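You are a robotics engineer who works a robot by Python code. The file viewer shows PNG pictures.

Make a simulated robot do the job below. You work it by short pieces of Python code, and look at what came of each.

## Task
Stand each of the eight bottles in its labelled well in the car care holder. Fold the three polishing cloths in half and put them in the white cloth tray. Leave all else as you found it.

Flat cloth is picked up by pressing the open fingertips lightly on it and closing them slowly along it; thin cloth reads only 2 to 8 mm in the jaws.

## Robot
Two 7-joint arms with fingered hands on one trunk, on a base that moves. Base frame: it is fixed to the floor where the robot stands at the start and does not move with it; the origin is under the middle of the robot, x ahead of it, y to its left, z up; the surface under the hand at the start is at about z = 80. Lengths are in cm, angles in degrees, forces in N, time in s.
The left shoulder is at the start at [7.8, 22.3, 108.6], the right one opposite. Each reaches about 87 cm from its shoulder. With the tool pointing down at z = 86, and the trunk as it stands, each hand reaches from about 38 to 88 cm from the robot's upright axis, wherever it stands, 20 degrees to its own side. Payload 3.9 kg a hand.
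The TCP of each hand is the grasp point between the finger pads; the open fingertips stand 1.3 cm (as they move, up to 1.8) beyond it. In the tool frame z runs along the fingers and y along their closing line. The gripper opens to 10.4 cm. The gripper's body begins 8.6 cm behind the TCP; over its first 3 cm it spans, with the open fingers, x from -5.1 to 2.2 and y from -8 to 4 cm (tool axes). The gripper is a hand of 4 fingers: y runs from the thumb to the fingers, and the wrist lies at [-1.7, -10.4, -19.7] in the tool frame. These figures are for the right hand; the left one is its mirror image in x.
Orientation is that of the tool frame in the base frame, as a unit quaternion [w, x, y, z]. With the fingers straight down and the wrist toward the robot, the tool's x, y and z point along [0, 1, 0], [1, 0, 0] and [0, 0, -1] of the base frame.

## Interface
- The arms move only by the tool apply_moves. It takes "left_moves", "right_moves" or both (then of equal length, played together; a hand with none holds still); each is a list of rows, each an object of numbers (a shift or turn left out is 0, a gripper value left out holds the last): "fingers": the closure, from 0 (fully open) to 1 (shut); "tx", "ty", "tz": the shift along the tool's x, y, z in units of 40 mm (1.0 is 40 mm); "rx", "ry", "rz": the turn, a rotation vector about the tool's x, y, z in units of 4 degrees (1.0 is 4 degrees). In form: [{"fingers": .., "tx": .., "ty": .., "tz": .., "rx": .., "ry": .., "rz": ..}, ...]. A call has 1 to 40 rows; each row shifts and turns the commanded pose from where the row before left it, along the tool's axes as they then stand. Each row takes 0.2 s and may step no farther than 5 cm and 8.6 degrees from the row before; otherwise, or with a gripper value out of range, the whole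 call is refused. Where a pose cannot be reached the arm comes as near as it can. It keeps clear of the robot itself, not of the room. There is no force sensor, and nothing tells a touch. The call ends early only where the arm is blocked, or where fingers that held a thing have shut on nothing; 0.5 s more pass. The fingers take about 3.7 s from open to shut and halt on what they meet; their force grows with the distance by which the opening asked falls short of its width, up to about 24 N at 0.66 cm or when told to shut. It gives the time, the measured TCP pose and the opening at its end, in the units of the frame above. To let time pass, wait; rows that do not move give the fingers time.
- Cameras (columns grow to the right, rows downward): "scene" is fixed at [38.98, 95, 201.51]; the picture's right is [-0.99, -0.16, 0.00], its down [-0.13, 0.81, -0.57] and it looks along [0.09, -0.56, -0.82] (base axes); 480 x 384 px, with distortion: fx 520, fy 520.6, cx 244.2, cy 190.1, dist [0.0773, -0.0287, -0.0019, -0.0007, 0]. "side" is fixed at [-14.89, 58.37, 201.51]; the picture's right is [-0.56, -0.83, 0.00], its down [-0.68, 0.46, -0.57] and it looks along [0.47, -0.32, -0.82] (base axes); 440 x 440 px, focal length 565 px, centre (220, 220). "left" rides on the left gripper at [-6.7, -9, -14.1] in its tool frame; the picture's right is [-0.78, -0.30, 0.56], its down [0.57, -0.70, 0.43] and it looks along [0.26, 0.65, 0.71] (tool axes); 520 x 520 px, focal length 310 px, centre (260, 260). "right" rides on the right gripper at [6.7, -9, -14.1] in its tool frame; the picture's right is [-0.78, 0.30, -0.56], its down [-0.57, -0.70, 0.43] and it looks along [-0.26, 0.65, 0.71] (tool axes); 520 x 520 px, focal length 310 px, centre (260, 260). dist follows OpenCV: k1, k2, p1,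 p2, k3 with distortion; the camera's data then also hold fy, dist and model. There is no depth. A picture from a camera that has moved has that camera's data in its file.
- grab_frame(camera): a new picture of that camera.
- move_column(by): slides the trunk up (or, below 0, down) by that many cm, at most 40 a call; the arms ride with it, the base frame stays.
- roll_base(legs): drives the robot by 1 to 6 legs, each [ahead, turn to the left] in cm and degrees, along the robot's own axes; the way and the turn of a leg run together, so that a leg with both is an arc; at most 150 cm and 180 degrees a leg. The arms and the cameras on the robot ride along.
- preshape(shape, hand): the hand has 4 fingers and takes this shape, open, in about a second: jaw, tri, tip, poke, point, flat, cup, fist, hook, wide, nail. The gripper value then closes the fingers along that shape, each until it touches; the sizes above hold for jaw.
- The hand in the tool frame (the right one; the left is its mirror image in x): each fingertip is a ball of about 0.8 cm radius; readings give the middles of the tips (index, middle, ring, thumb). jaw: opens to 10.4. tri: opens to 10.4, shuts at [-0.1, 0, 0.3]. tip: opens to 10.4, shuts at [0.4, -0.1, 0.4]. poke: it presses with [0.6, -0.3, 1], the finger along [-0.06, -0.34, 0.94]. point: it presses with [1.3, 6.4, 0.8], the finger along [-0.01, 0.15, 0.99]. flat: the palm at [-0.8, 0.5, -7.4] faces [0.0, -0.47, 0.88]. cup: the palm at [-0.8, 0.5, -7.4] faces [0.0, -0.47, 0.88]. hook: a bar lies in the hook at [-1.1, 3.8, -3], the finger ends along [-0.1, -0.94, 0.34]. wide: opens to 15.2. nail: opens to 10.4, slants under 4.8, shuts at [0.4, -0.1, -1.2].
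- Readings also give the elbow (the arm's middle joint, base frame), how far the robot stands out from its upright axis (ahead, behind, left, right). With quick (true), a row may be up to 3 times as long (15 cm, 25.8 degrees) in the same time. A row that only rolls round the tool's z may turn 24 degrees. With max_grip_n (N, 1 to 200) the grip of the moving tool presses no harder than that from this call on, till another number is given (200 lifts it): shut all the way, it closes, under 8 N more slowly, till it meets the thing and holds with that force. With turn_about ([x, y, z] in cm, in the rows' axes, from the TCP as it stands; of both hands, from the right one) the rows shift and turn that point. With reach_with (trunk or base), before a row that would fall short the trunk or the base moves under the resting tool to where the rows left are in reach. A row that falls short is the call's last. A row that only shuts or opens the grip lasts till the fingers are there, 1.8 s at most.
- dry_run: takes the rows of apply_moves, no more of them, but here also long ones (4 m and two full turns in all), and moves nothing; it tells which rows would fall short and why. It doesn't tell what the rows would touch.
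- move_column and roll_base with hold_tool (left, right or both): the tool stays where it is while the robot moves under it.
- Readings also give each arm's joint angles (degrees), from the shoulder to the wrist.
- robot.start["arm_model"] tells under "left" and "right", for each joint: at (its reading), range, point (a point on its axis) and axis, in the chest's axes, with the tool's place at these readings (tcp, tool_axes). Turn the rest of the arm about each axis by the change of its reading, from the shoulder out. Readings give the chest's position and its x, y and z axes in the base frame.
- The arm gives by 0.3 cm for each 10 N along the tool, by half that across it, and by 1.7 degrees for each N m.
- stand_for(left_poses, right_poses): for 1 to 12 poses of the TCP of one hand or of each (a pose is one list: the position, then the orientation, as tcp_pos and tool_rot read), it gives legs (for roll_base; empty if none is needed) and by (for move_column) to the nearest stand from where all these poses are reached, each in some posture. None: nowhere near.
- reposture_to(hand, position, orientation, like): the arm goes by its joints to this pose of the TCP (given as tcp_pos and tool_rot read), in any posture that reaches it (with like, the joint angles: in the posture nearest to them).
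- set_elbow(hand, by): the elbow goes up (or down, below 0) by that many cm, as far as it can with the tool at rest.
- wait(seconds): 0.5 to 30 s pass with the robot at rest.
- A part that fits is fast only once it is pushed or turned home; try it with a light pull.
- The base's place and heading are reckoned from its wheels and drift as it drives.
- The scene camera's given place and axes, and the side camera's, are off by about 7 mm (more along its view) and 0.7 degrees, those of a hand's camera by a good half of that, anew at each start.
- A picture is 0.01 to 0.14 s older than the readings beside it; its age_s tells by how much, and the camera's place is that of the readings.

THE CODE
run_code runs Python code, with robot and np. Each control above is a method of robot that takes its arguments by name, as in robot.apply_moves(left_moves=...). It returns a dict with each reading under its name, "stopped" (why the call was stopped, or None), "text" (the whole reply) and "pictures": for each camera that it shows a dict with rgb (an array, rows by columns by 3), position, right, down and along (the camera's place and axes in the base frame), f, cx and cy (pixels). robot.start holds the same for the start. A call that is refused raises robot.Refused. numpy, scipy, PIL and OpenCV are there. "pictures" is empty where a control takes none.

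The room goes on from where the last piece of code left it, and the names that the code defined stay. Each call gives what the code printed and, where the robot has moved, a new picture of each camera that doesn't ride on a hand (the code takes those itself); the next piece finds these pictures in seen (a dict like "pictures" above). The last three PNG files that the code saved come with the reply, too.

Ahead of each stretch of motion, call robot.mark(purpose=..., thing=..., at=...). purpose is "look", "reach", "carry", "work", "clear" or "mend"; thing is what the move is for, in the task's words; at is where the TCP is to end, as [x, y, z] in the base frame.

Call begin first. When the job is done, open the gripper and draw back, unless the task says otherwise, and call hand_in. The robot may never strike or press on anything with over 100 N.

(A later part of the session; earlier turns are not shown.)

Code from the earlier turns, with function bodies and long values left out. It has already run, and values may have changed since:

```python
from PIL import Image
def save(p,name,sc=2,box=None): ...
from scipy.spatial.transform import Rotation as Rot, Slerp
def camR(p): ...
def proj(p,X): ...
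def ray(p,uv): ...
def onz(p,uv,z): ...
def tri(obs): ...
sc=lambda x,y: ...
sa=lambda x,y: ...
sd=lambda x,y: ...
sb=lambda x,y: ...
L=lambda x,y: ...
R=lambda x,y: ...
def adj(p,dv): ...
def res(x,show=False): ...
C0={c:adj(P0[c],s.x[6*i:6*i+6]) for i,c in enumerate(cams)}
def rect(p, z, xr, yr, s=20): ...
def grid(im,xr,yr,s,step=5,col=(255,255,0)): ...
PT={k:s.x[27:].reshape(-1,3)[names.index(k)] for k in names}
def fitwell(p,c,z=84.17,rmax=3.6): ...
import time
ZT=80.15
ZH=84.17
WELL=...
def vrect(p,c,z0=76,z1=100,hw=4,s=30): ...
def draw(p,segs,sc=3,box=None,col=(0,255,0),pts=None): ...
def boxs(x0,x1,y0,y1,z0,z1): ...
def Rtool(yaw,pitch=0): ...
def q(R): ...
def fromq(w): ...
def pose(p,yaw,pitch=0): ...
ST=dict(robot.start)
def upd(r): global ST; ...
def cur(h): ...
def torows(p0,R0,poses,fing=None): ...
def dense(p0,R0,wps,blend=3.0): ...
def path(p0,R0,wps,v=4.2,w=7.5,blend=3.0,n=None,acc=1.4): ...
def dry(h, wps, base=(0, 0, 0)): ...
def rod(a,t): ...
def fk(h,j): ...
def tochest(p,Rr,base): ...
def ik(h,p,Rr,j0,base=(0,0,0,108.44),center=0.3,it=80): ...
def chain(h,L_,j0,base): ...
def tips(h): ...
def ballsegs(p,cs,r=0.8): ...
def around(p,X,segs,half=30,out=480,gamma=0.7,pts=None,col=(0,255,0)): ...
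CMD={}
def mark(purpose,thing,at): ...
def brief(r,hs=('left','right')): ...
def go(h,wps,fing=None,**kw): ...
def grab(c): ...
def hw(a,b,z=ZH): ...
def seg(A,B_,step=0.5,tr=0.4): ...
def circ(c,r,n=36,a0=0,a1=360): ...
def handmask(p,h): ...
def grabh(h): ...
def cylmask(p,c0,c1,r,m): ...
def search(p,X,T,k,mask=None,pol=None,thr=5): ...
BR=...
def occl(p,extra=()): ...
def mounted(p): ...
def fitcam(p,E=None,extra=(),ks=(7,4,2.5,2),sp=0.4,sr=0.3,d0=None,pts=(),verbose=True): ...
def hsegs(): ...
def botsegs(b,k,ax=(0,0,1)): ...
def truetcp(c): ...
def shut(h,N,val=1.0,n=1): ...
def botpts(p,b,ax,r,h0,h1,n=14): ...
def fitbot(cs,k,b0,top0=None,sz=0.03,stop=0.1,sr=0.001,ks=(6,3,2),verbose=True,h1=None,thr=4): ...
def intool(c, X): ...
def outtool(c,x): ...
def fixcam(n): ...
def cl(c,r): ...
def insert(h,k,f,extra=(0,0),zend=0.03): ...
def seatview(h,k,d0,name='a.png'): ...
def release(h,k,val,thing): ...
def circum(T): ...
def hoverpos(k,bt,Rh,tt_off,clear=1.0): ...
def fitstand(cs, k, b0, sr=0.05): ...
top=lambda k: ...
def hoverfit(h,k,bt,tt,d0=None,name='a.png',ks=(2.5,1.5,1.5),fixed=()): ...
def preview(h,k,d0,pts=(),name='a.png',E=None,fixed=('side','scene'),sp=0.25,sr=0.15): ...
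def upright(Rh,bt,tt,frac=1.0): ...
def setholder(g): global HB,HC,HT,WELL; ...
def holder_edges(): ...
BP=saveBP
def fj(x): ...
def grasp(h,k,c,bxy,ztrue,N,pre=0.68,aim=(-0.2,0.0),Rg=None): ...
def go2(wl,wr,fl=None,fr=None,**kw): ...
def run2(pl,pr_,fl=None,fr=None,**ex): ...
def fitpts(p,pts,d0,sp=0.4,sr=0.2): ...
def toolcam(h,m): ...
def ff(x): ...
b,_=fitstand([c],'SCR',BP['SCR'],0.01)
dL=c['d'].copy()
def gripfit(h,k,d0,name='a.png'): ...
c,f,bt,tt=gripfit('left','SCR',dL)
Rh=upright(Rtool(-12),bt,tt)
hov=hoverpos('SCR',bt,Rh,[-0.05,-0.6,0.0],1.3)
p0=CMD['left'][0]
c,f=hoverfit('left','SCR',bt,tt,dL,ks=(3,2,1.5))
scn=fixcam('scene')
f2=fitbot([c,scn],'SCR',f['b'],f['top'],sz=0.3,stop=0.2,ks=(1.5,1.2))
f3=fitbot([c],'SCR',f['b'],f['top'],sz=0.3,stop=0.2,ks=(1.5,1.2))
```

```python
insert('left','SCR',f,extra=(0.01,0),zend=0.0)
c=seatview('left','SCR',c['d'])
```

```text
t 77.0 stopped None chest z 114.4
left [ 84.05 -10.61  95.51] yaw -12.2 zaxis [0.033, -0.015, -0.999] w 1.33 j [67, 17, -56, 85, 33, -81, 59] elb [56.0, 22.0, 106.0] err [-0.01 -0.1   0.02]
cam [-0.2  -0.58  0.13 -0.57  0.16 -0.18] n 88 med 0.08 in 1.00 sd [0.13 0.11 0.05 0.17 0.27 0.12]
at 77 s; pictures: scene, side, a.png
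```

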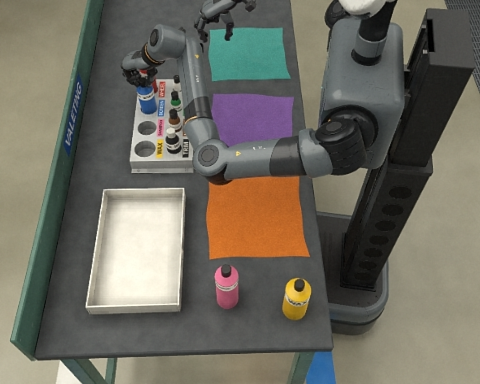

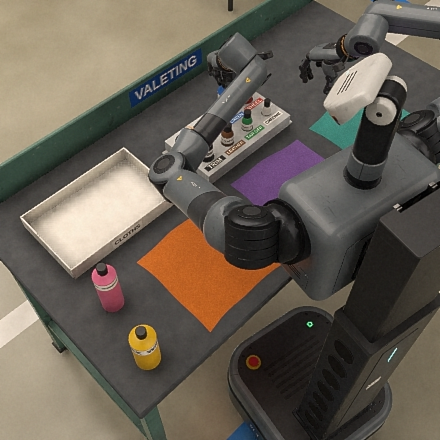

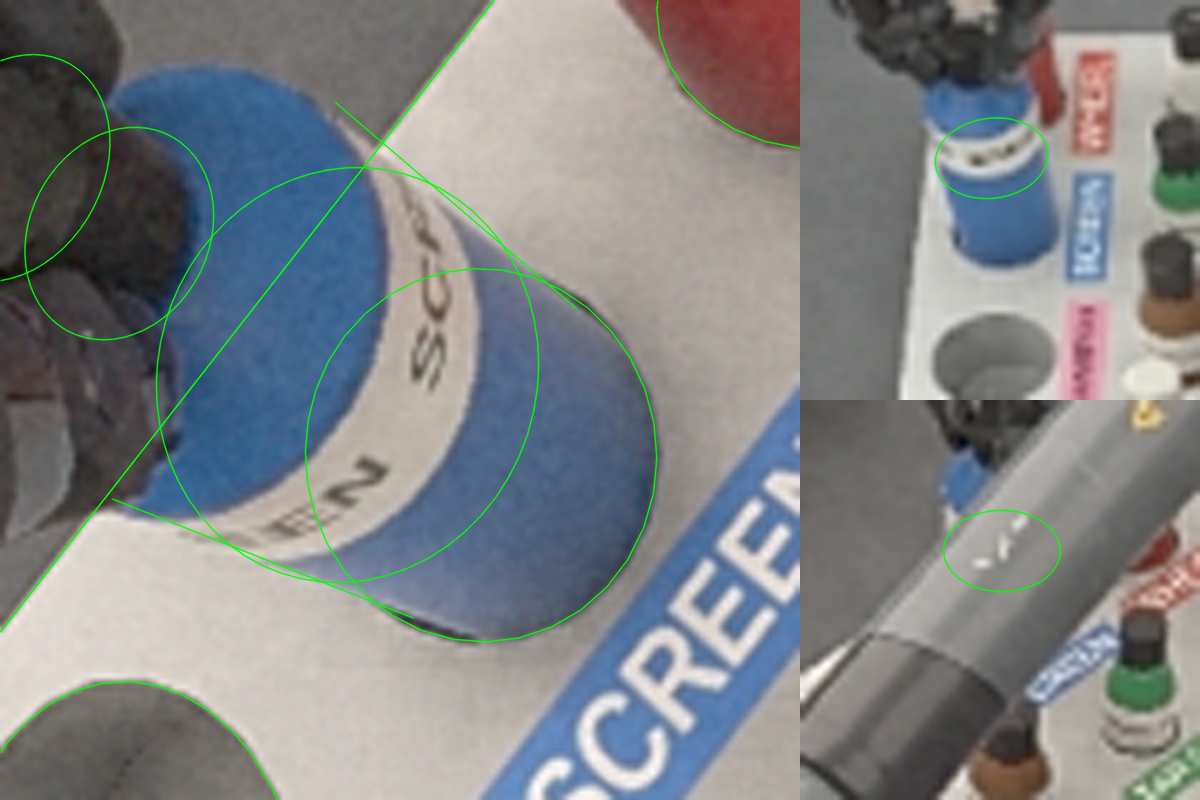

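```python
jl=ST['left_joint angles']
for bx in(8,11):
  for yp,yy in((0,0),(20,30),(10,-20)):
    print('base',bx,'yaws',yp,yy)
    Ls=[('mid',[62,25,104],Rtool(0)),('pink',[50,44.7,96.3],Rtool(yp)),('mid',[66,22,104],Rtool(0)),('SHAup',[82.3,-3.6,104],Rtool(-15)),('SHA',[82.3,-3.6,97],Rtool(-15)),('mid',[60,25,104],Rtool(0)),('mid',[42,40,102],Rtool(yy)),('yellow',[33.4,44.8,94],Rtool(yy)),('mid',[60,25,102],Rtool(0)),('WAX',[81,4.3,95],Rtool(-10))]
    j=jl
    for nm,p,Rr in Ls:
        j,e,m,el=ik('left',p,Rr,j,(bx,0,0,114.4),center=0.1,it=40)
        if nm!='mid': print('  ',nm,np.round(j).astype(int),'err %.1f marg %.0f'%(e,m),'elbow',np.round(el))
    print(dry('left',[(p,Rr) for nm,p,Rr in Ls[:5]],(bx-19.62,0,0)).split('\n')[0])
    print(dry('left',[(p,Rr) for nm,p,Rr in Ls[5:]],(bx-19.62,0,0)).split('\n')[0])
```

```text
base 8 yaws 0 0
   pink [-26  59  36 135  64 -78  17] err 0.0 marg 9 elbow [  7.  48. 102.]
   SHAup [ 84  22 -57  62  56 -72  40] err 0.0 marg 43 elbow [ 46.  22. 115.]
   SHA [ 79  22 -61  63  53 -66  43] err 0.0 marg 45 elbow [ 46.  23. 112.]
   yellow [ 52 147 -89 144 121 -16 -18] err 8.0 marg 0 elbow [  4.  42. 132.]
   WAX [-66 147  64  86  80 -36  68] err 27.7 marg 0 elbow [ 32.  39. 128.]
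every row is in reach
left hand would fall short: row 2, 3, 4 (row 2: joint 4, 6 at its end (1 is at the shoulder); short by 13.9 cm and 0.0 degrees; another posture of the arm reaches the last pose; with reach_with the robot looks for a place from which the rows are in reach)
base 8 yaws 20 30
   pink [-27  61  31 138  50 -82  42] err 0.0 marg 6 elbow [  7.  48. 103.]
   SHAup [ 84  22 -57  62  56 -72  40] err 0.0 marg 43 elbow [ 46.  22. 115.]
   SHA [ 79  22 -61  63  53 -66  43] err 0.0 marg 45 elbow [ 46.  23. 112.]
   yellow [  46  147 -107  144   17  -16   92] err 9.1 marg 0 elbow [  4.  42. 132.]
   WAX [-66 147  64  86  80 -36  68] err 27.7 marg 0 elbow [ 32.  39. 128.]
every row is in reach
left hand would fall short: row 2, 3, 4 (row 2: joint 4, 6 at its end (1 is at the shoulder); short by 14.9 cm and 19.0 degrees; another posture of the arm reaches the last pose; with reach_with the robot looks for a place from which the rows are in reach)
base 8 yaws 10 -20
   pink [-27  59  33 137  57 -79  29] err 0.0 marg 7 elbow [  7.  48. 102.]
   SHAup [ 84  22 -57  62  56 -72  40] err 0.0 marg 43 elbow [ 46.  22. 115.]
   SHA [ 79  22 -61  63  53 -66  43] err 0.0 marg 45 elbow [ 46.  23. 112.]
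   yellow [ 57 147 -87 144 150 -34 -59] err 11.3 marg 0 elbow [  3.  42. 131.]
   WAX [-66 147  64  87  80 -36  68] err 27.7 marg 0 elbow [ 32.  39. 128.]
every row is in reach
left hand would fall short: row 2, 3, 4, 5 (row 2: joint 1, 4 at its end (1 is at the shoulder); short by 8.3 cm and 7.0 degrees; another posture of the arm reaches the last pose; with reach_with the robot looks for a place from which the rows are in reach)
base 11 yaws 0 0
   pink [-29  53  40 139  64 -81  14] err 0.0 marg 5 elbow [  8.  46. 100.]
   SHAup [ 82  27 -57  73  55 -76  45] err 0.0 marg 39 elbow [ 49.  25. 114.]
   SHA [ 76  27 -62  75  51 -70  48] err 0.0 marg 45 elbow [ 48.  26. 111.]
   yellow [ 51 147 -91 144 134 -18 -33] err 10.4 marg 0 elbow [  7.  42. 132.]
   WAX [-43 147  19 102 164   9  28] err 36.1 marg 0 elbow [ 32.  39. 133.]
every row is in reach
left hand would fall short: row 2, 3, 4 (row 2: joint 4, 6 at its end (1 is at the shoulder); short by 18.9 cm and 1.0 degrees; another posture of the arm reaches the last pose; with reach_with the robot looks for a place from which the rows are in reach)
base 11 yaws 20 30
   pink [-30  55  35 143  49 -84  38] err 0.0 marg 1 elbow [  8.  46. 101.]
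   SHAup [ 82  27 -57  73  55 -76  45] err 0.0 marg 39 elbow [ 49.  25. 114.]
   SHA [ 76  27 -62  75  51 -70  49] err 0.0 marg 45 elbow [ 48.  26. 111.]
   yellow [  46  147 -115  144   10  -12   90] err 11.4 marg 0 elbow [  7.  42. 132.]
   WAX [-66 147  64  92  77 -38  71] err 24.1 marg 0 elbow [ 35.  39. 129.]
every row is in reach
left hand would fall short: row 2, 3, 4 (row 2: joint 4, 6 at its end (1 is at the shoulder); short by 19.6 cm and 25.0 degrees; another posture of the arm reaches the last pose; with reach_with the robot looks for a place from which the rows are in reach)
base 11 yaws 10 -20
   pink [-30  53  38 141  56 -82  26] err 0.0 marg 3 elbow [  8.  46. 101.]
   SHAup [ 81  27 -57  73  55 -76  45] err 0.0 marg 39 elbow [ 49.  25. 114.]
   SHA [ 76  27 -62  75  51 -70  48] err 0.0 marg 45 elbow [ 48.  26. 111.]
   yellow [ 54 147 -89 144 157 -38 -69] err 14.1 marg 0 elbow [  7.  42. 132.]
   WAX [-43 147  19 102 164   8  27] err 36.1 marg 0 elbow [ 32.  39. 133.]
every row is in reach
left hand would fall short: row 2, 3, 4, 5 (row 2: joint 1, 4 at its end (1 is at the shoulder); short by 16.6 cm and 14.0 degrees; another posture of the arm reaches the last pose; with reach_with the robot looks for a place from which the rows are in reach)
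at 77 s; pictures: scene, side
```

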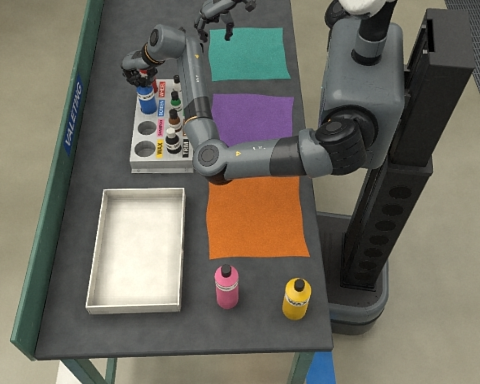

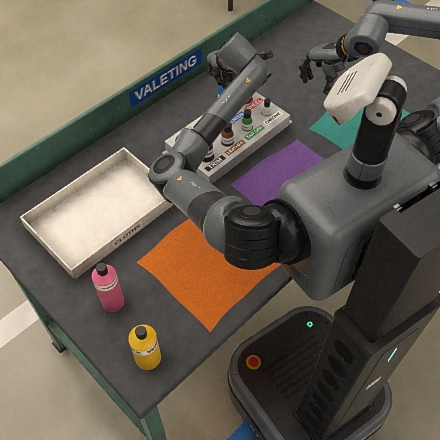

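```python
t0=time.time()
seed=np.array([20,70,10,125,70,-90,35.])
for bx,hd,zc in[(6,0,114.4),(6,0,124),(8,0,124),(8,0,130),(6,0,130),(10,10,124),(12,15,124),(12,15,130),(14,20,124),(14,25,120)]:
    o=[]
    for nm,p,ys,sd0 in[('pink',[50,44.7,96.3],(10,),seed),('yel',[33.4,44.8,94],(0,25,50),seed),('yelup',[33.4,44.8,100],(0,25,50),seed),('SHA',[82.3,-3.6,97],(-15,),jl),('WAX',[81,4.3,94.5],(-10,),jl)]:
        best=None
        for y in ys:
            j,e,m,el=ik('left',p,Rtool(y,1.8),sd0,(bx,0,hd,zc),center=0.3,it=50)
            if best is None or (m-10*e)>best[0]: best=(m-10*e,y,j,e,m,el)
        o.append('%s y%d e%.1f m%.0f j4=%d ez%.0f'%(nm,best[1],best[3],best[4],best[2][3],best[5][2]))
    print(bx,hd,zc,' | '.join(o))
print(time.time()-t0)
```

```text
6 0 114.4 pink y10 e0.0 m9 j4=134 ez102 | yel y0 e6.6 m0 j4=144 ez95 | yelup y0 e6.0 m0 j4=144 ez98 | SHA y-15 e0.0 m42 j4=56 ez112 | WAX y-10 e0.0 m48 j4=71 ez108
6 0 124 pink y10 e0.0 m13 j4=130 ez108 | yel y0 e2.2 m0 j4=144 ez102 | yelup y0 e5.7 m0 j4=144 ez103 | SHA y-15 e0.0 m38 j4=51 ez117 | WAX y-10 e0.0 m49 j4=65 ez114
8 0 124 pink y10 e0.0 m10 j4=133 ez107 | yel y0 e3.5 m0 j4=144 ez103 | yelup y0 e6.9 m0 j4=144 ez103 | SHA y-15 e0.0 m42 j4=60 ez116 | WAX y-10 e0.0 m52 j4=73 ez113
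8 0 130 pink y10 e0.0 m16 j4=128 ez112 | yel y0 e0.0 m2 j4=141 ez111 | yelup y0 e3.5 m0 j4=144 ez109 | SHA y-15 e0.0 m38 j4=53 ez120 | WAX y-10 e0.0 m48 j4=66 ez117
6 0 130 pink y10 e0.0 m19 j4=125 ez113 | yel y0 e0.0 m4 j4=140 ez110 | yelup y0 e2.2 m0 j4=144 ez108 | SHA y-15 e0.0 m33 j4=42 ez121 | WAX y-10 e0.0 m45 j4=58 ez118
10 10 124 pink y10 e0.0 m12 j4=132 ez110 | yel y0 e3.3 m0 j4=144 ez103 | yelup y0 e6.9 m0 j4=144 ez104 | SHA y-15 e0.0 m28 j4=49 ez118 | WAX y-10 e0.0 m40 j4=65 ez115
12 15 124 pink y10 e0.0 m11 j4=132 ez110 | yel y0 e3.5 m0 j4=144 ez104 | yelup y0 e7.2 m0 j4=144 ez105 | SHA y-15 e0.0 m23 j4=49 ez119 | WAX y-10 e0.0 m35 j4=64 ez115
12 15 130 pink y10 e0.0 m17 j4=127 ez114 | yel y0 e0.0 m3 j4=141 ez111 | yelup y0 e3.5 m0 j4=144 ez110 | SHA y-15 e0.0 m18 j4=39 ez123 | WAX y-10 e0.0 m31 j4=57 ez119
14 20 124 pink y10 e0.0 m11 j4=133 ez111 | yel y0 e3.5 m0 j4=144 ez105 | yelup y0 e7.2 m0 j4=144 ez106 | SHA y-15 e0.0 m18 j4=48 ez119 | WAX y-10 e0.0 m31 j4=64 ez116
14 25 120 pink y10 e0.0 m11 j4=132 ez109 | yel y0 e4.6 m0 j4=144 ez103 | yelup y0 e6.6 m0 j4=144 ez106 | SHA y-15 e0.0 m9 j4=38 ez118 | WAX y-10 e0.0 m26 j4=60 ez115
1.1701748371124268
at 77 s; pictures: none, as the robot has not moved
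```

```python
for bx,hd,zc in[(6,0,114.4),(6,0,122),(6,0,128),(8,8,122),(10,15,122),(10,15,128)]:
    for y in(-20,-40,-60):
        o=[]
        for nm,p in[('yel',[33.4,44.8,94]),('yelup',[33.4,44.8,98])]:
            j,e,m,el=ik('left',p,Rtool(y,1.8),seed,(bx,0,hd,zc),center=0.3,it=60)
            o.append('%s e%.1f m%.0f %s el%s'%(nm,e,m,np.round(j).astype(int),np.round(el)))
        print(bx,hd,zc,y,' | '.join(o))
```

```text
6 0 114.4 -20 yel e0.9 m0 [-41  32  58 144  85 -88 -23] el[-5. 38. 97.] | yelup e0.8 m0 [-41  37  65 144  92 -90 -18] el[-5. 40. 99.]
6 0 114.4 -40 yel e0.0 m7 [-42  41  59 137 100 -90 -39] el[ -4.  41. 100.] | yelup e0.0 m7 [-42  45  65 137 106 -92 -35] el[ -4.  43. 102.]
6 0 114.4 -60 yel e0.0 m14 [-43  50  57 130 111 -95 -56] el[ -3.  45. 103.] | yelup e0.0 m15 [-41  53  63 129 116 -98 -51] el[ -2.  45. 104.]
6 0 122 -20 yel e0.0 m2 [-41  23  46 142  73 -84 -32] el[ -5.  34. 102.] | yelup e0.2 m0 [-41  27  52 144  79 -86 -27] el[ -5.  36. 103.]
6 0 122 -40 yel e0.0 m9 [-42  34  47 135  89 -86 -47] el[ -5.  38. 105.] | yelup e0.0 m7 [-42  37  53 137  94 -89 -43] el[ -5.  40. 106.]
6 0 122 -60 yel e0.0 m16 [-43  46  46 128 101 -89 -63] el[ -3.  43. 109.] | yelup e0.0 m15 [-43  48  52 129 107 -92 -59] el[ -3.  44. 110.]
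6 0 128 -20 yel e0.0 m7 [-41  18  38 137  66 -78 -39] el[ -6.  31. 107.] | yelup e0.0 m3 [-41  21  43 141  70 -82 -34] el[ -5.  33. 108.]
6 0 128 -40 yel e0.0 m14 [-41  30  39 130  82 -82 -54] el[ -5.  37. 109.] | yelup e0.0 m10 [-41  32  44 134  86 -85 -50] el[ -5.  38. 110.]
6 0 128 -60 yel e0.0 m20 [-41  43  37 124  95 -85 -69] el[ -3.  42. 113.] | yelup e0.0 m18 [-42  45  43 126  99 -88 -65] el[ -3.  42. 114.]
8 8 122 -20 yel e0.0 m2 [-39  31  38 142  73 -80 -29] el[ -7.  36. 103.] | yelup e0.4 m0 [-39  35  44 144  79 -82 -24] el[ -7.  38. 104.]
8 8 122 -40 yel e0.0 m9 [-39  42  39 135  90 -82 -46] el[ -6.  40. 106.] | yelup e0.0 m7 [-39  46  46 137  95 -85 -42] el[ -6.  42. 108.]
8 8 122 -60 yel e0.0 m16 [-38  55  38 128 103 -85 -62] el[ -4.  45. 110.] | yelup e0.0 m15 [-39  57  44 129 108 -87 -59] el[ -4.  45. 112.]
10 15 122 -20 yel e0.0 m2 [-37  40  31 142  74 -76 -27] el[ -8.  37. 105.] | yelup e0.2 m0 [-36  43  38 144  80 -79 -23] el[ -8.  39. 106.]
10 15 122 -40 yel e0.0 m9 [-35  51  33 135  91 -78 -45] el[ -7.  42. 108.] | yelup e0.0 m8 [-35  53  39 136  97 -81 -41] el[ -7.  43. 109.]
10 15 122 -60 yel e0.0 m17 [-33  63  30 127 106 -81 -62] el[ -5.  46. 112.] | yelup e0.0 m15 [-33  65  36 129 110 -84 -59] el[ -5.  46. 113.]
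10 15 128 -20 yel e0.0 m7 [-38  37  23 137  68 -69 -32] el[ -8.  36. 110.] | yelup e0.0 m3 [-37  39  28 141  72 -74 -29] el[ -8.  37. 110.]
10 15 128 -40 yel e0.0 m14 [-35  48  24 130  85 -73 -50] el[ -7.  41. 113.] | yelup e0.0 m10 [-35  49  30 134  89 -77 -46] el[ -7.  41. 113.]
10 15 128 -60 yel e0.0 m21 [-31  61  20 123 100 -76 -67] el[ -4.  45. 116.] | yelup e0.0 m18 [-32  62  27 126 104 -79 -64] el[ -5.  46. 118.]
at 77 s; pictures: none, as the robot has not moved
```

```python
release('left','SCR',0.52,'blue SCREEN bottle')
r=upd(robot.move_column(by=5));CMD.clear()
mark('reach','pink SHAMPOO bottle',[50,45.3,96.3])
r=upd(robot.roll_base(legs=[[-13,0]]));brief(r);print(ST['robot x, y, heading'])
pl=grabh('left');c=fitcam(mounted(pl),d0=c['d'],sp=np.array([.5,.5,.08]),sr=0.2);print(truetcp(c)-c['tcp'][0])
Image.fromarray(draw(c,hsegs(),2,pts=c['Q'][::2])).save('a.png')
p0,R0_=cur('left')
print(dry('left',[([62,20,104],Rtool(-12)),([50,45.3,102],Rtool(-12)),([50,45.3,96.3],Rtool(-12,1.8)),([50,45.3,104],Rtool(-12)),([70,15,106],Rtool(-12)),([82.3,-3,104],Rtool(-12)),([82.3,-3,97],Rtool(-12)),([60,20,104],Rtool(-25)),([42,42,102],Rtool(-45)),([33.4,45.4,99],Rtool(-55)),([33.4,45.4,94],Rtool(-55))]))
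```

```text
w 4.88
t 81.6 stopped None chest z 119.39
left [ 71.24 -10.7  100.5 ] yaw -12.2 zaxis [0.033, -0.015, -0.999] w 4.91 j [67, 18, -57, 85, 34, -81, 60] elb [43.0, 22.0, 111.0] err None
right [ 52.25 -27.1  106.05] yaw 7.9 zaxis [-0.0, 0.003, -1.0] w 4.8 j [53, 118, -50, 128, -84, 46, -152] elb [14.0, -49.0, 132.0] err None
[6.89, -0.16, -0.1]
cam [-0.29 -0.47  0.11 -0.57  0.04 -0.14] n 119 med 0.04 in 1.00 sd [0.06 0.11 0.05 0.15 0.12 0.06]
[-0.28 -0.62  0.06]
every row is in reach
left fingertips at the last pose, as now bent (base frame): [[34.3, 42.2, 93.5], [36.0, 43.4, 93.6], [35.3, 47.7, 99.4], [31.4, 48.2, 93.7]]
at 82 s; pictures: scene, side, a.png
```

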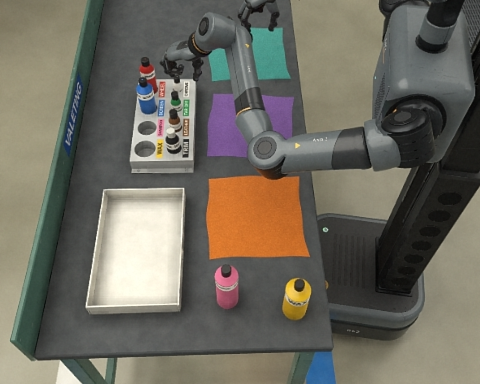

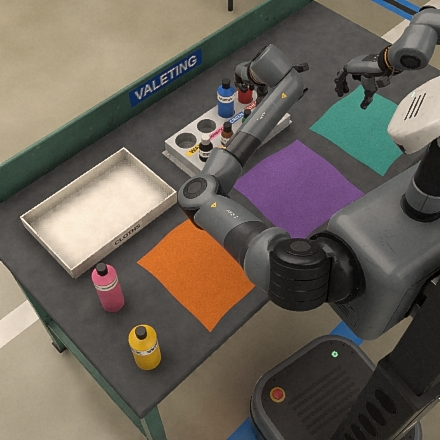

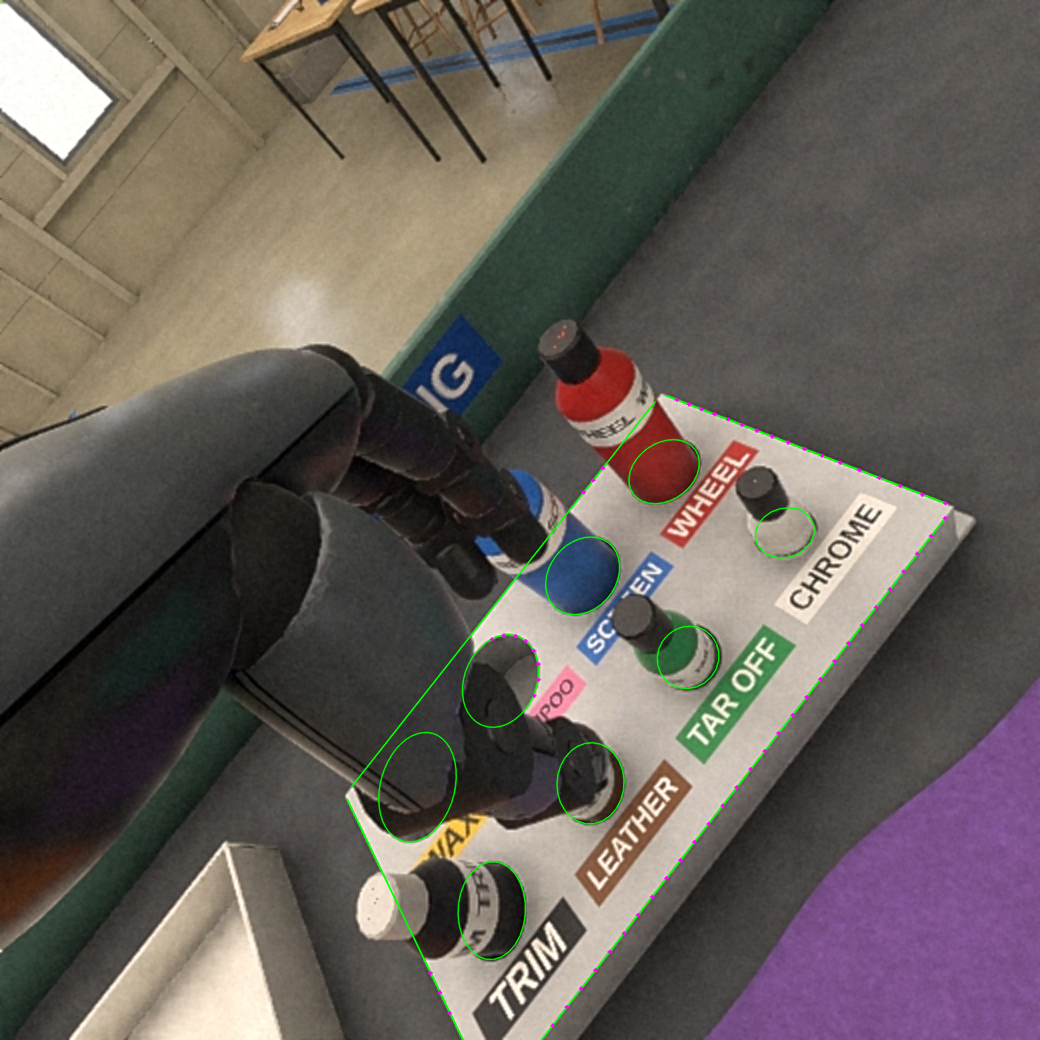

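```python
dL=c['d'].copy()
BP['SHA']=np.array([49.98,44.67,ZT]);BR['SHA']=(2.67,16.75,1.1)
tgt=np.array([50.0+0.1,44.67+0.35,100.0])
r=go('left',[([51.5,41,103],Rtool(-12,1.8)),(tgt,Rtool(-12,1.8))],blend=4)
pl=grabh('left');save(pl,'l.png',2)
```

```text
t 85.7 stopped None chest z 119.35
left [50.03 45.06 99.91] yaw -12.0 zaxis [0.033, -0.009, -0.999] w 4.91 j [-26, 59, 35, 129, 73, -73, 1] elb [6.0, 48.0, 107.0] err [-0.07  0.04 -0.09]
at 86 s; pictures: scene, side, l.png
```

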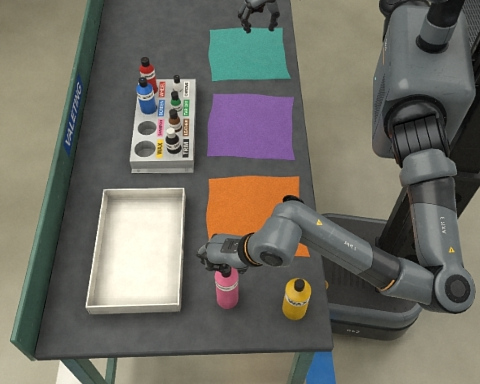

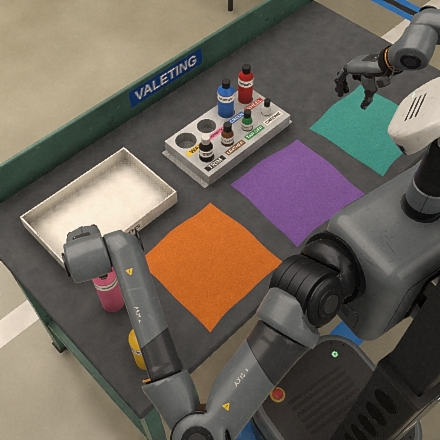

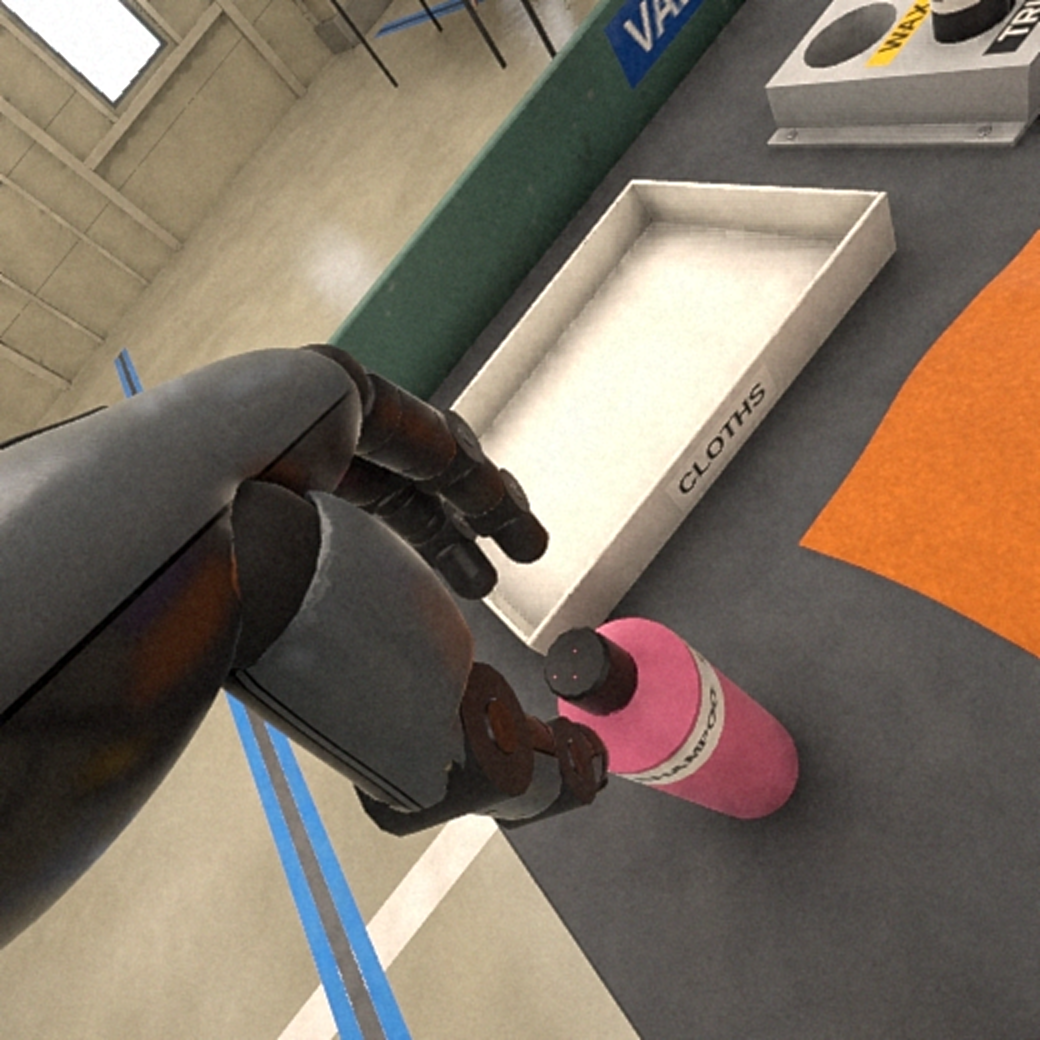

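```python
ptsL=[(PT['tFR'],np.array([632,180])/2),(PT['tNR'],np.array([887,193])/2),(PT['oFL'],np.array([799,545])/2),(PT['hFL'],np.array([766,87])/2),(PT['tNL'],np.array([531,646])/2),(top('SHA'),np.array([577,662])/2)]
c=fitpts(mounted(pl),ptsL,dL,sp=0.3,sr=0.3)
b,rr=fitstand([c],'SHA',BP['SHA'],0.01)
print('true tcp',truetcp(c),'true-told',truetcp(c)-c['tcp'][0],'bottle - true tcp',b-truetcp(c))
def tipview(c,b,k):
    T=np.array([outtool(c,t) for t in c['tipsT'][[0,1,3]]])
    im=around(c,truetcp(c)-[0,0,5],botsegs(b,k)+ballsegs(c,T),130,1040)
    o=[around(fixcam(n),top(k)+[0,0,1],botsegs(b,k)+ballsegs(C0[n],T),30,520) for n in('side','scene')]
    Image.fromarray(np.hstack([im,np.vstack(o)])).save('a.png')
tipview(c,b,'SHA')
```

```text
cam [-0.14 -0.42  0.11 -0.72  0.12  0.34] res [-0.5 -0.5  0.3  0.1 -0.1 -0.2 -0.4  0.3  1.1  0.9 -0.4 -0.4]
SHA stands at [49.97 44.69] r 2.67 n 55 med 0.09 in 1.00
true tcp [49.84 44.53 99.94] true-told [-0.19 -0.53  0.03] bottle - true tcp [  0.13   0.15 -19.79]
at 86 s; pictures: a.png
```

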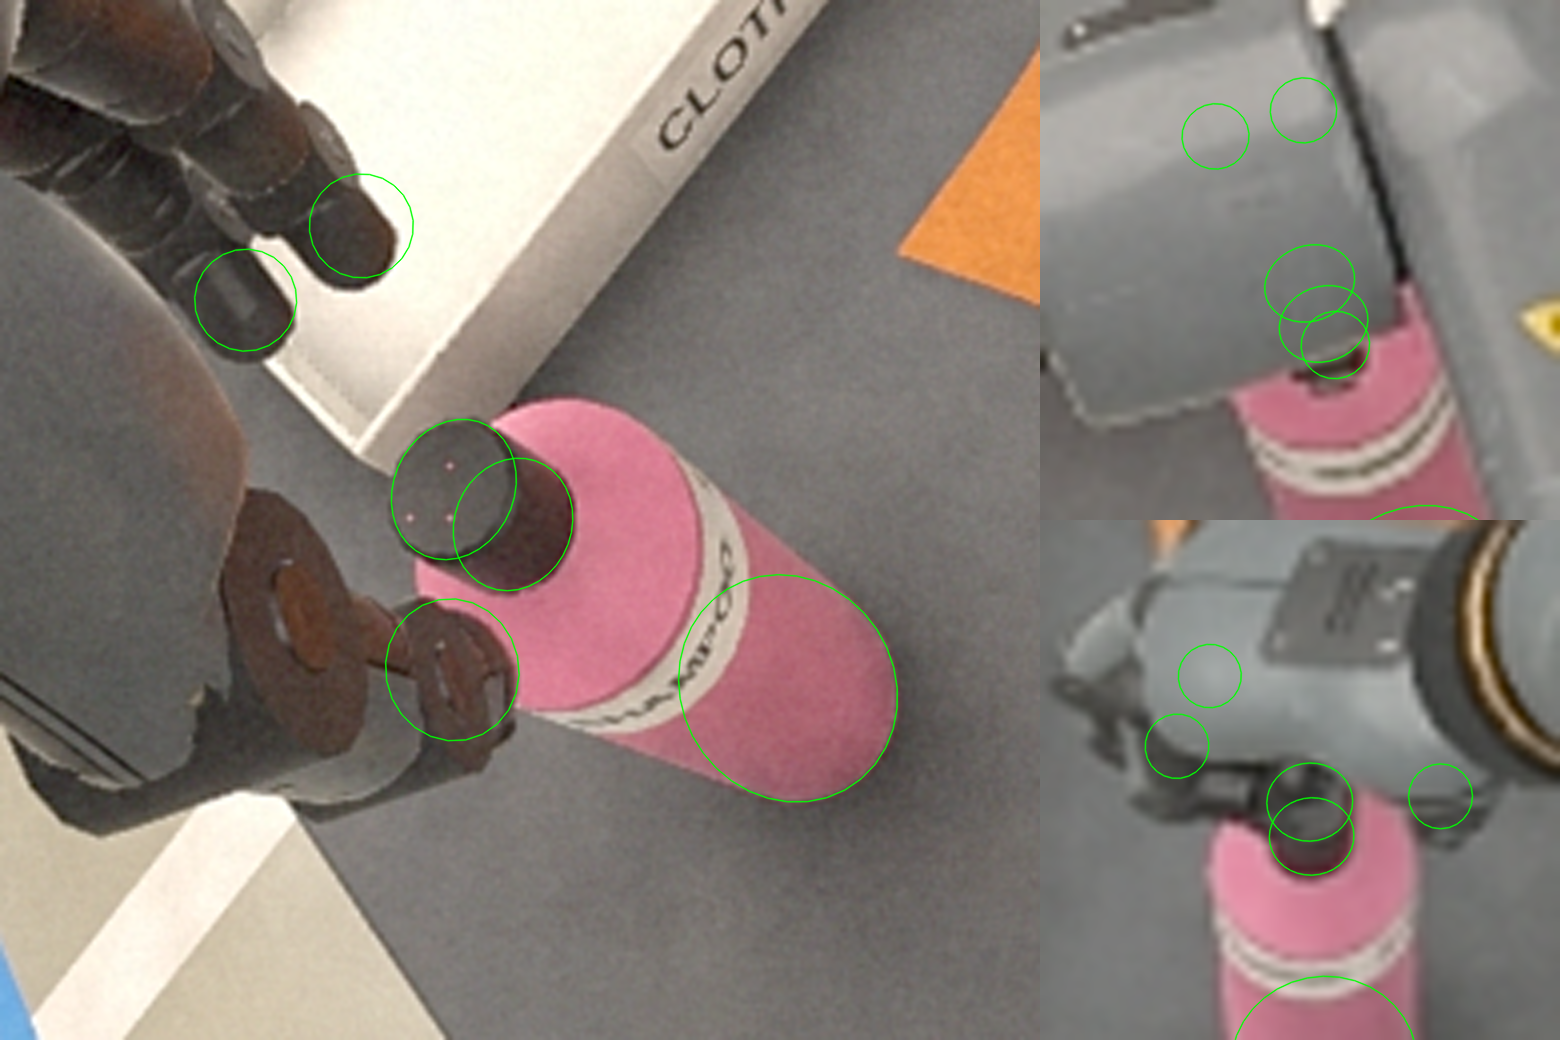

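```python
BP['SHA']=b;dP=c['d'].copy()
grasp('left','SHA',c,b,96.3,18,pre=0.66,aim=(-0.38,0.0))
c,f,bt,tt=gripfit('left','SHA',dP)
```

```text
t 86.9 stopped None chest z 119.35
left [50.03 44.85 96.3 ] yaw -12.0 zaxis [0.033, -0.009, -0.999] w 3.59 j [-27, 57, 31, 129, 68, -69, 0] elb [6.0, 47.0, 106.0] err [-0.12  0.05 -0.06]
t 88.6 stopped None chest z 119.35
left [50.05 44.84 96.31] yaw -12.0 zaxis [0.033, -0.009, -0.999] w 1.68 j [-27, 57, 31, 129, 68, -69, 0] elb [6.0, 47.0, 106.0] err [-0.1   0.04 -0.05]
[[-0.7, 1.41, 0.46], [1.12, 1.48, 0.22], [3.01, -0.71, -6.0], [-0.01, -1.71, 0.22]]
cap from tips (array([ 0.27, -0.01]), np.float64(1.7196540276290764))
SHA bottom [49.97 44.75 80.15] top [49.97 44.75] r 2.67 n 56 med 0.08 in 1.00
bt [ 0.69 -0.54 16.18] tt [ 0.44  0.04 -0.56]
at 89 s; pictures: scene, side, a.png
```

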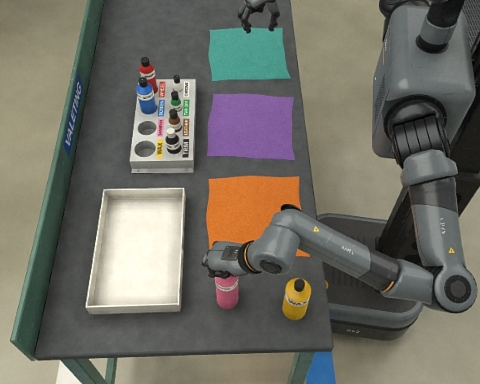

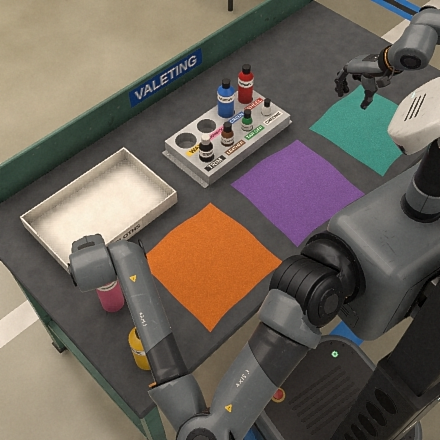

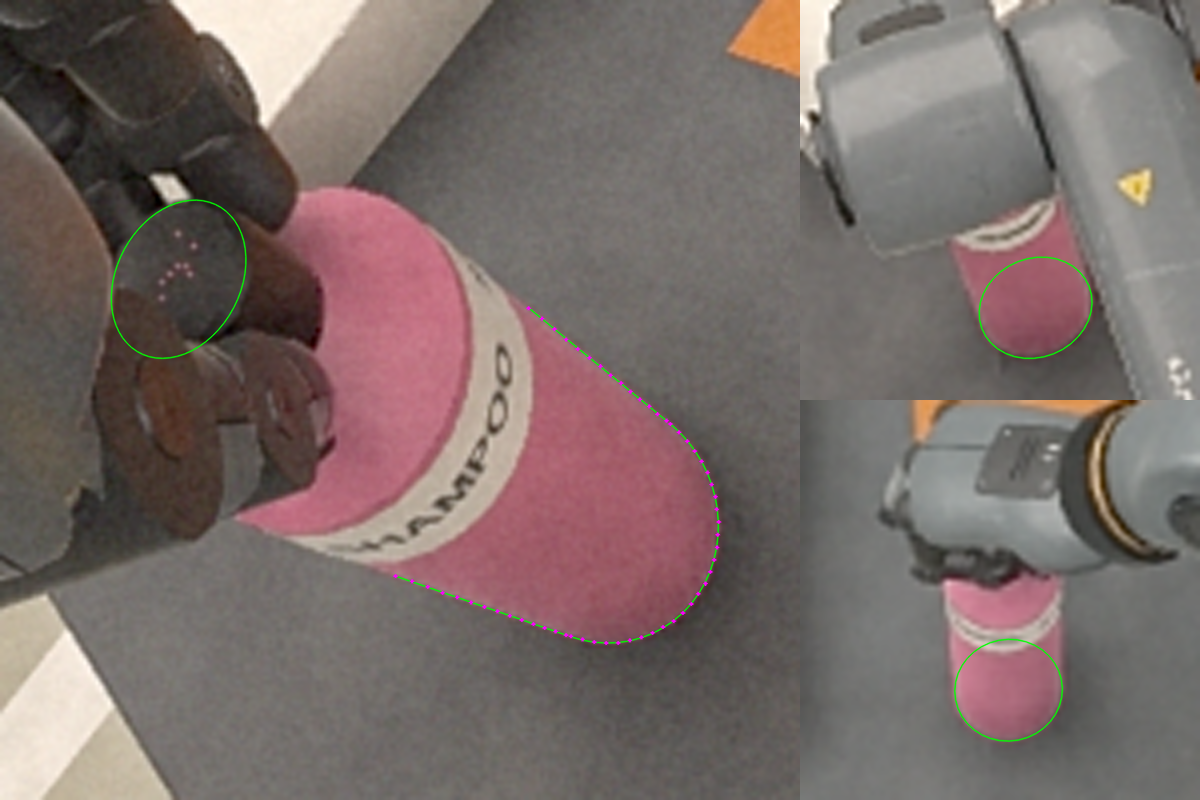

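```python
def hover2(k,bt,tt,yaw,off,rot,clear):
    Rd=Rot.from_rotvec(np.radians(rot));Rt_=upright(Rtool(yaw),bt,tt)
    return np.array([*WELL[k][:2],ZH+clear])-Rt_.apply(bt)-np.asarray(off),Rd.inv()*Rt_
hov,Rh=hover2('SHA',bt,tt,-12,[-0.25,-0.7,0.03],[-0.5,0.05,0],1.3)
p0=CMD['left'][0]
mark('carry','pink SHAMPOO bottle',hov-[0,0,4.75])
r=go('left',[(p0+[0,0,7.6],None),([80.5,15,104],Rh),([hov[0],hov[1],103.8],Rh),(hov,Rh)],blend=4,v=3.6,acc=0.9)
BP['SHA']=None
c,f=hoverfit('left','SHA',bt,tt,dL,ks=(3,2,1.5))
```

```text
t 94.4 stopped None chest z 119.36
left [ 82.38  -3.22 101.84] yaw -12.0 zaxis [0.036, -0.012, -0.999] w 1.64 j [74, 18, -52, 60, 42, -69, 42] elb [44.0, 22.0, 114.0] err [-0.06  0.07  0.2 ]
cam [-0.15 -0.43 -0.03 -0.65  0.11 -0.19] n 82 med 0.07 in 1.00 sd [0.15 0.11 0.06 0.15 0.26 0.11]
cam [-0.1  -0.42 -0.02 -0.66  0.2  -0.18] n 93 med 0.07 in 1.00 sd [0.14 0.09 0.06 0.13 0.25 0.1 ]
SHA bottom [82.3  -3.58 85.53] top [82.42 -3.38] r 2.67 n 54 med 0.16 in 0.89
bottom - well [-0.01 -0.03  1.36] lean [0.12 0.2 ] in tool [ 0.51 -0.6  16.19] was [ 0.69 -0.54 16.18] true-told [-0.13 -0.6  -0.1 ]
at 94 s; pictures: scene, side, a.png
```

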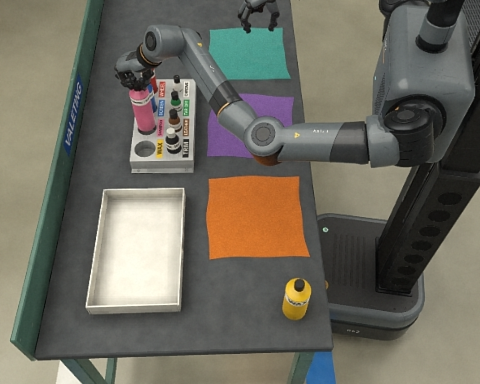

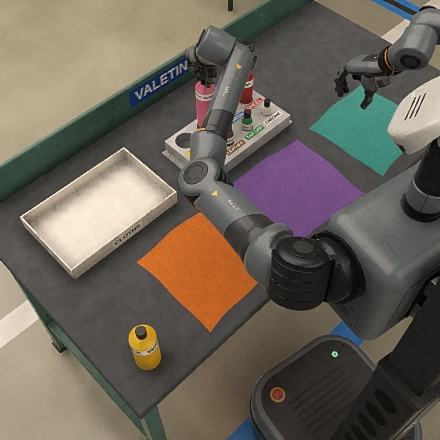

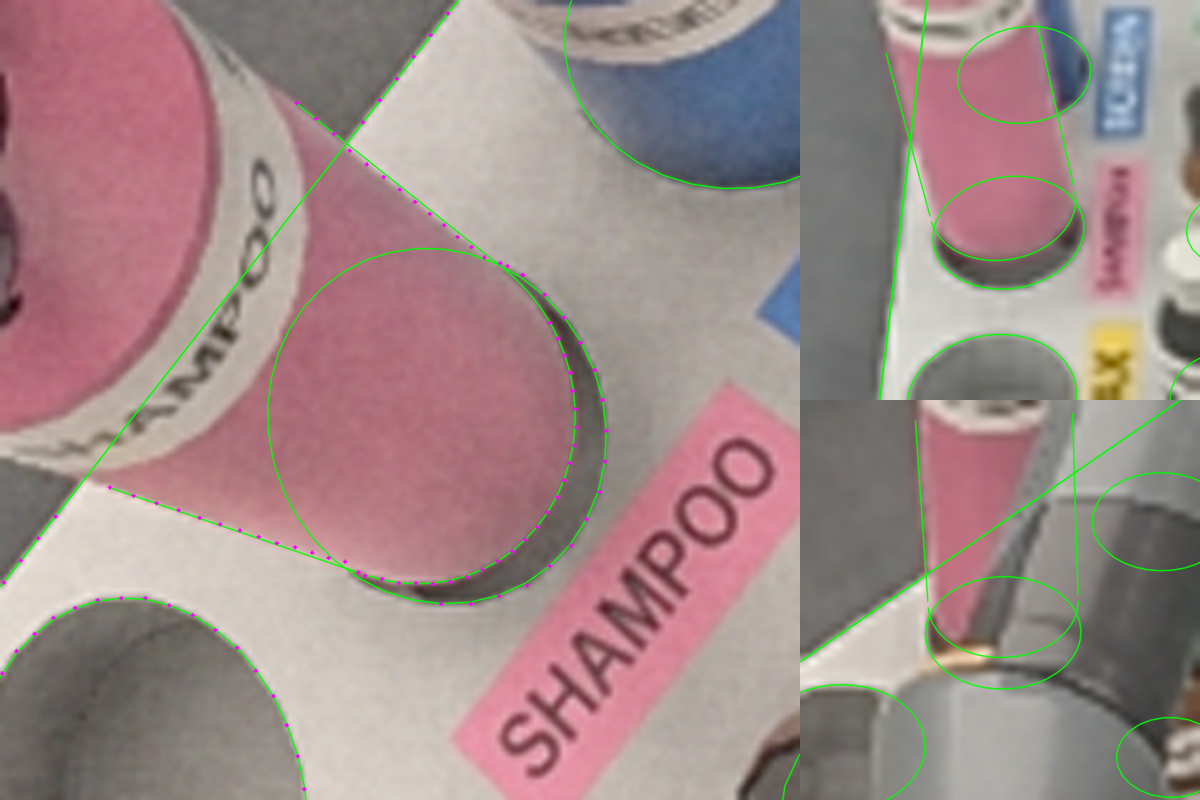

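```python
insert('left','SHA',f,zend=0.0)
c=seatview('left','SHA',c['d'])
```

```text
t 96.3 stopped None chest z 119.36
left [82.41 -3.25 97.02] yaw -12.0 zaxis [0.036, -0.012, -0.999] w 1.64 j [70, 16, -54, 58, 39, -64, 43] elb [44.0, 21.0, 112.0] err [-0.02  0.04  0.22]
cam [-0.15 -0.44  0.01 -0.66  0.2  -0.22] n 61 med 0.07 in 1.00 sd [0.12 0.09 0.06 0.13 0.25 0.11]
at 96 s; pictures: scene, side, a.png
```

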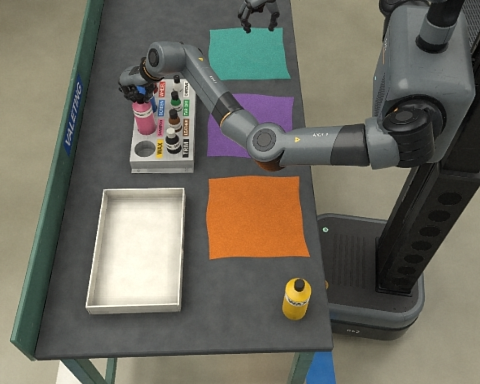

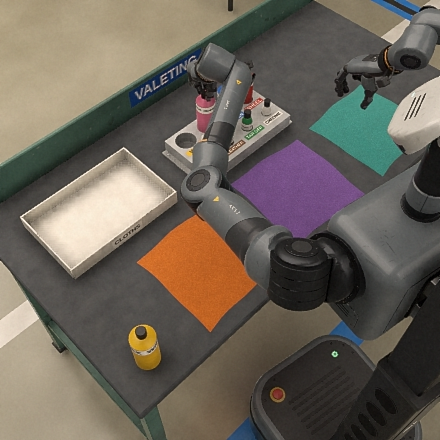

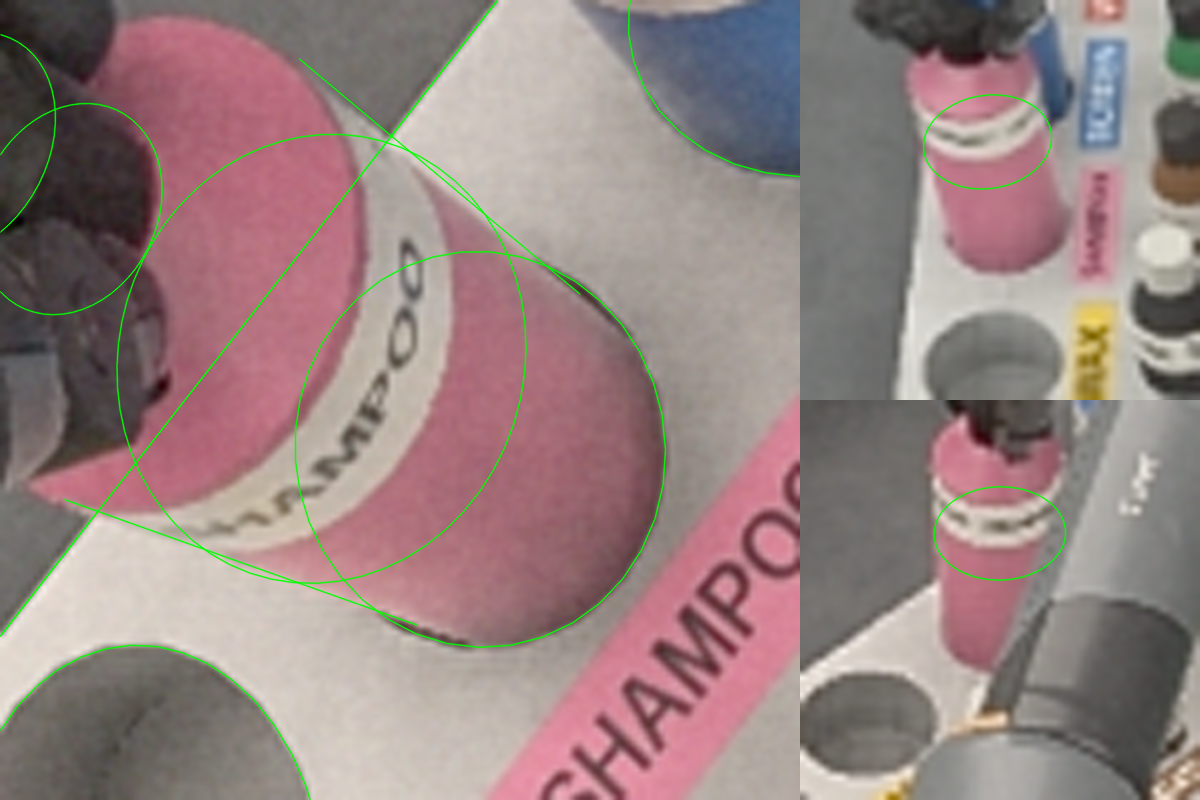

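```python
release('left','SHA',0.52,'pink SHAMPOO bottle')
BR['WAX']=(2.9,14.53,1.1)
Ry=Rtool(-55,1.8)
tgt=np.array([33.39+0.2,44.81+0.5,97.8])-Ry.apply([0.33,0,0])
p0=CMD['left'][0]
mark('reach','yellow WAX bottle',[tgt[0],tgt[1],94.1])
wps=[(p0+[0,0,5.5],None),([48,38,102],Rtool(-32,1.8)),(tgt+[0.5,0,2.2],Ry),(tgt,Ry)]
print(dry('left',wps).split('\n')[0])
r=go('left',wps,blend=5)
pl=grabh('left');save(pl,'l.png',2)
```

```text
w 4.95
Traceback (most recent call last):
  File "code53", line 9, in <module>
    print(dry('left',wps).split('\n')[0])
          ~~~^^^^^^^^^^^^
  File "code8", line 49, in dry
    w2=[(Rb.apply(np.asarray(p,float)-[base[0],base[1],0]),Rb*Rr) for p,Rr in wps]
                                                           ~~^~~
IndexError: Index out of bounds (axis 0)
at 98 s; pictures: scene, side
```

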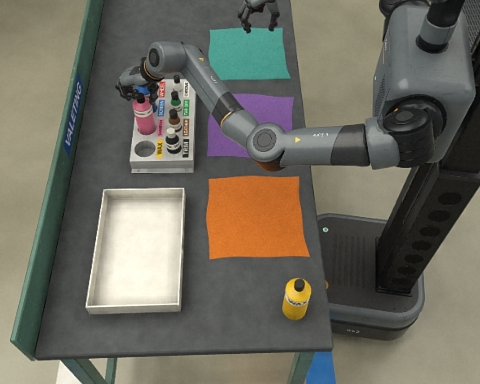

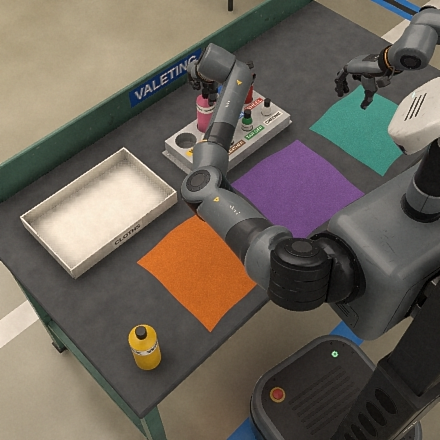

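```python
wps[0]=(wps[0][0],CMD['left'][1])
txt=dry('left',wps).split('\n')[0];print(txt)
assert 'every row' in txt
r=go('left',wps,blend=5)
pl=grabh('left');save(pl,'l.png',2)
```

```text
every row is in reach
t 102.9 stopped None chest z 119.47
left [33.17 45.09 97.84] yaw -55.1 zaxis [0.024, -0.024, -0.999] w 5.03 j [-40, 43, 57, 132, 106, -97, -54] elb [-2.0, 42.0, 105.0] err [-0.15 -0.03  0.04]
at 103 s; pictures: scene, side, l.png
```

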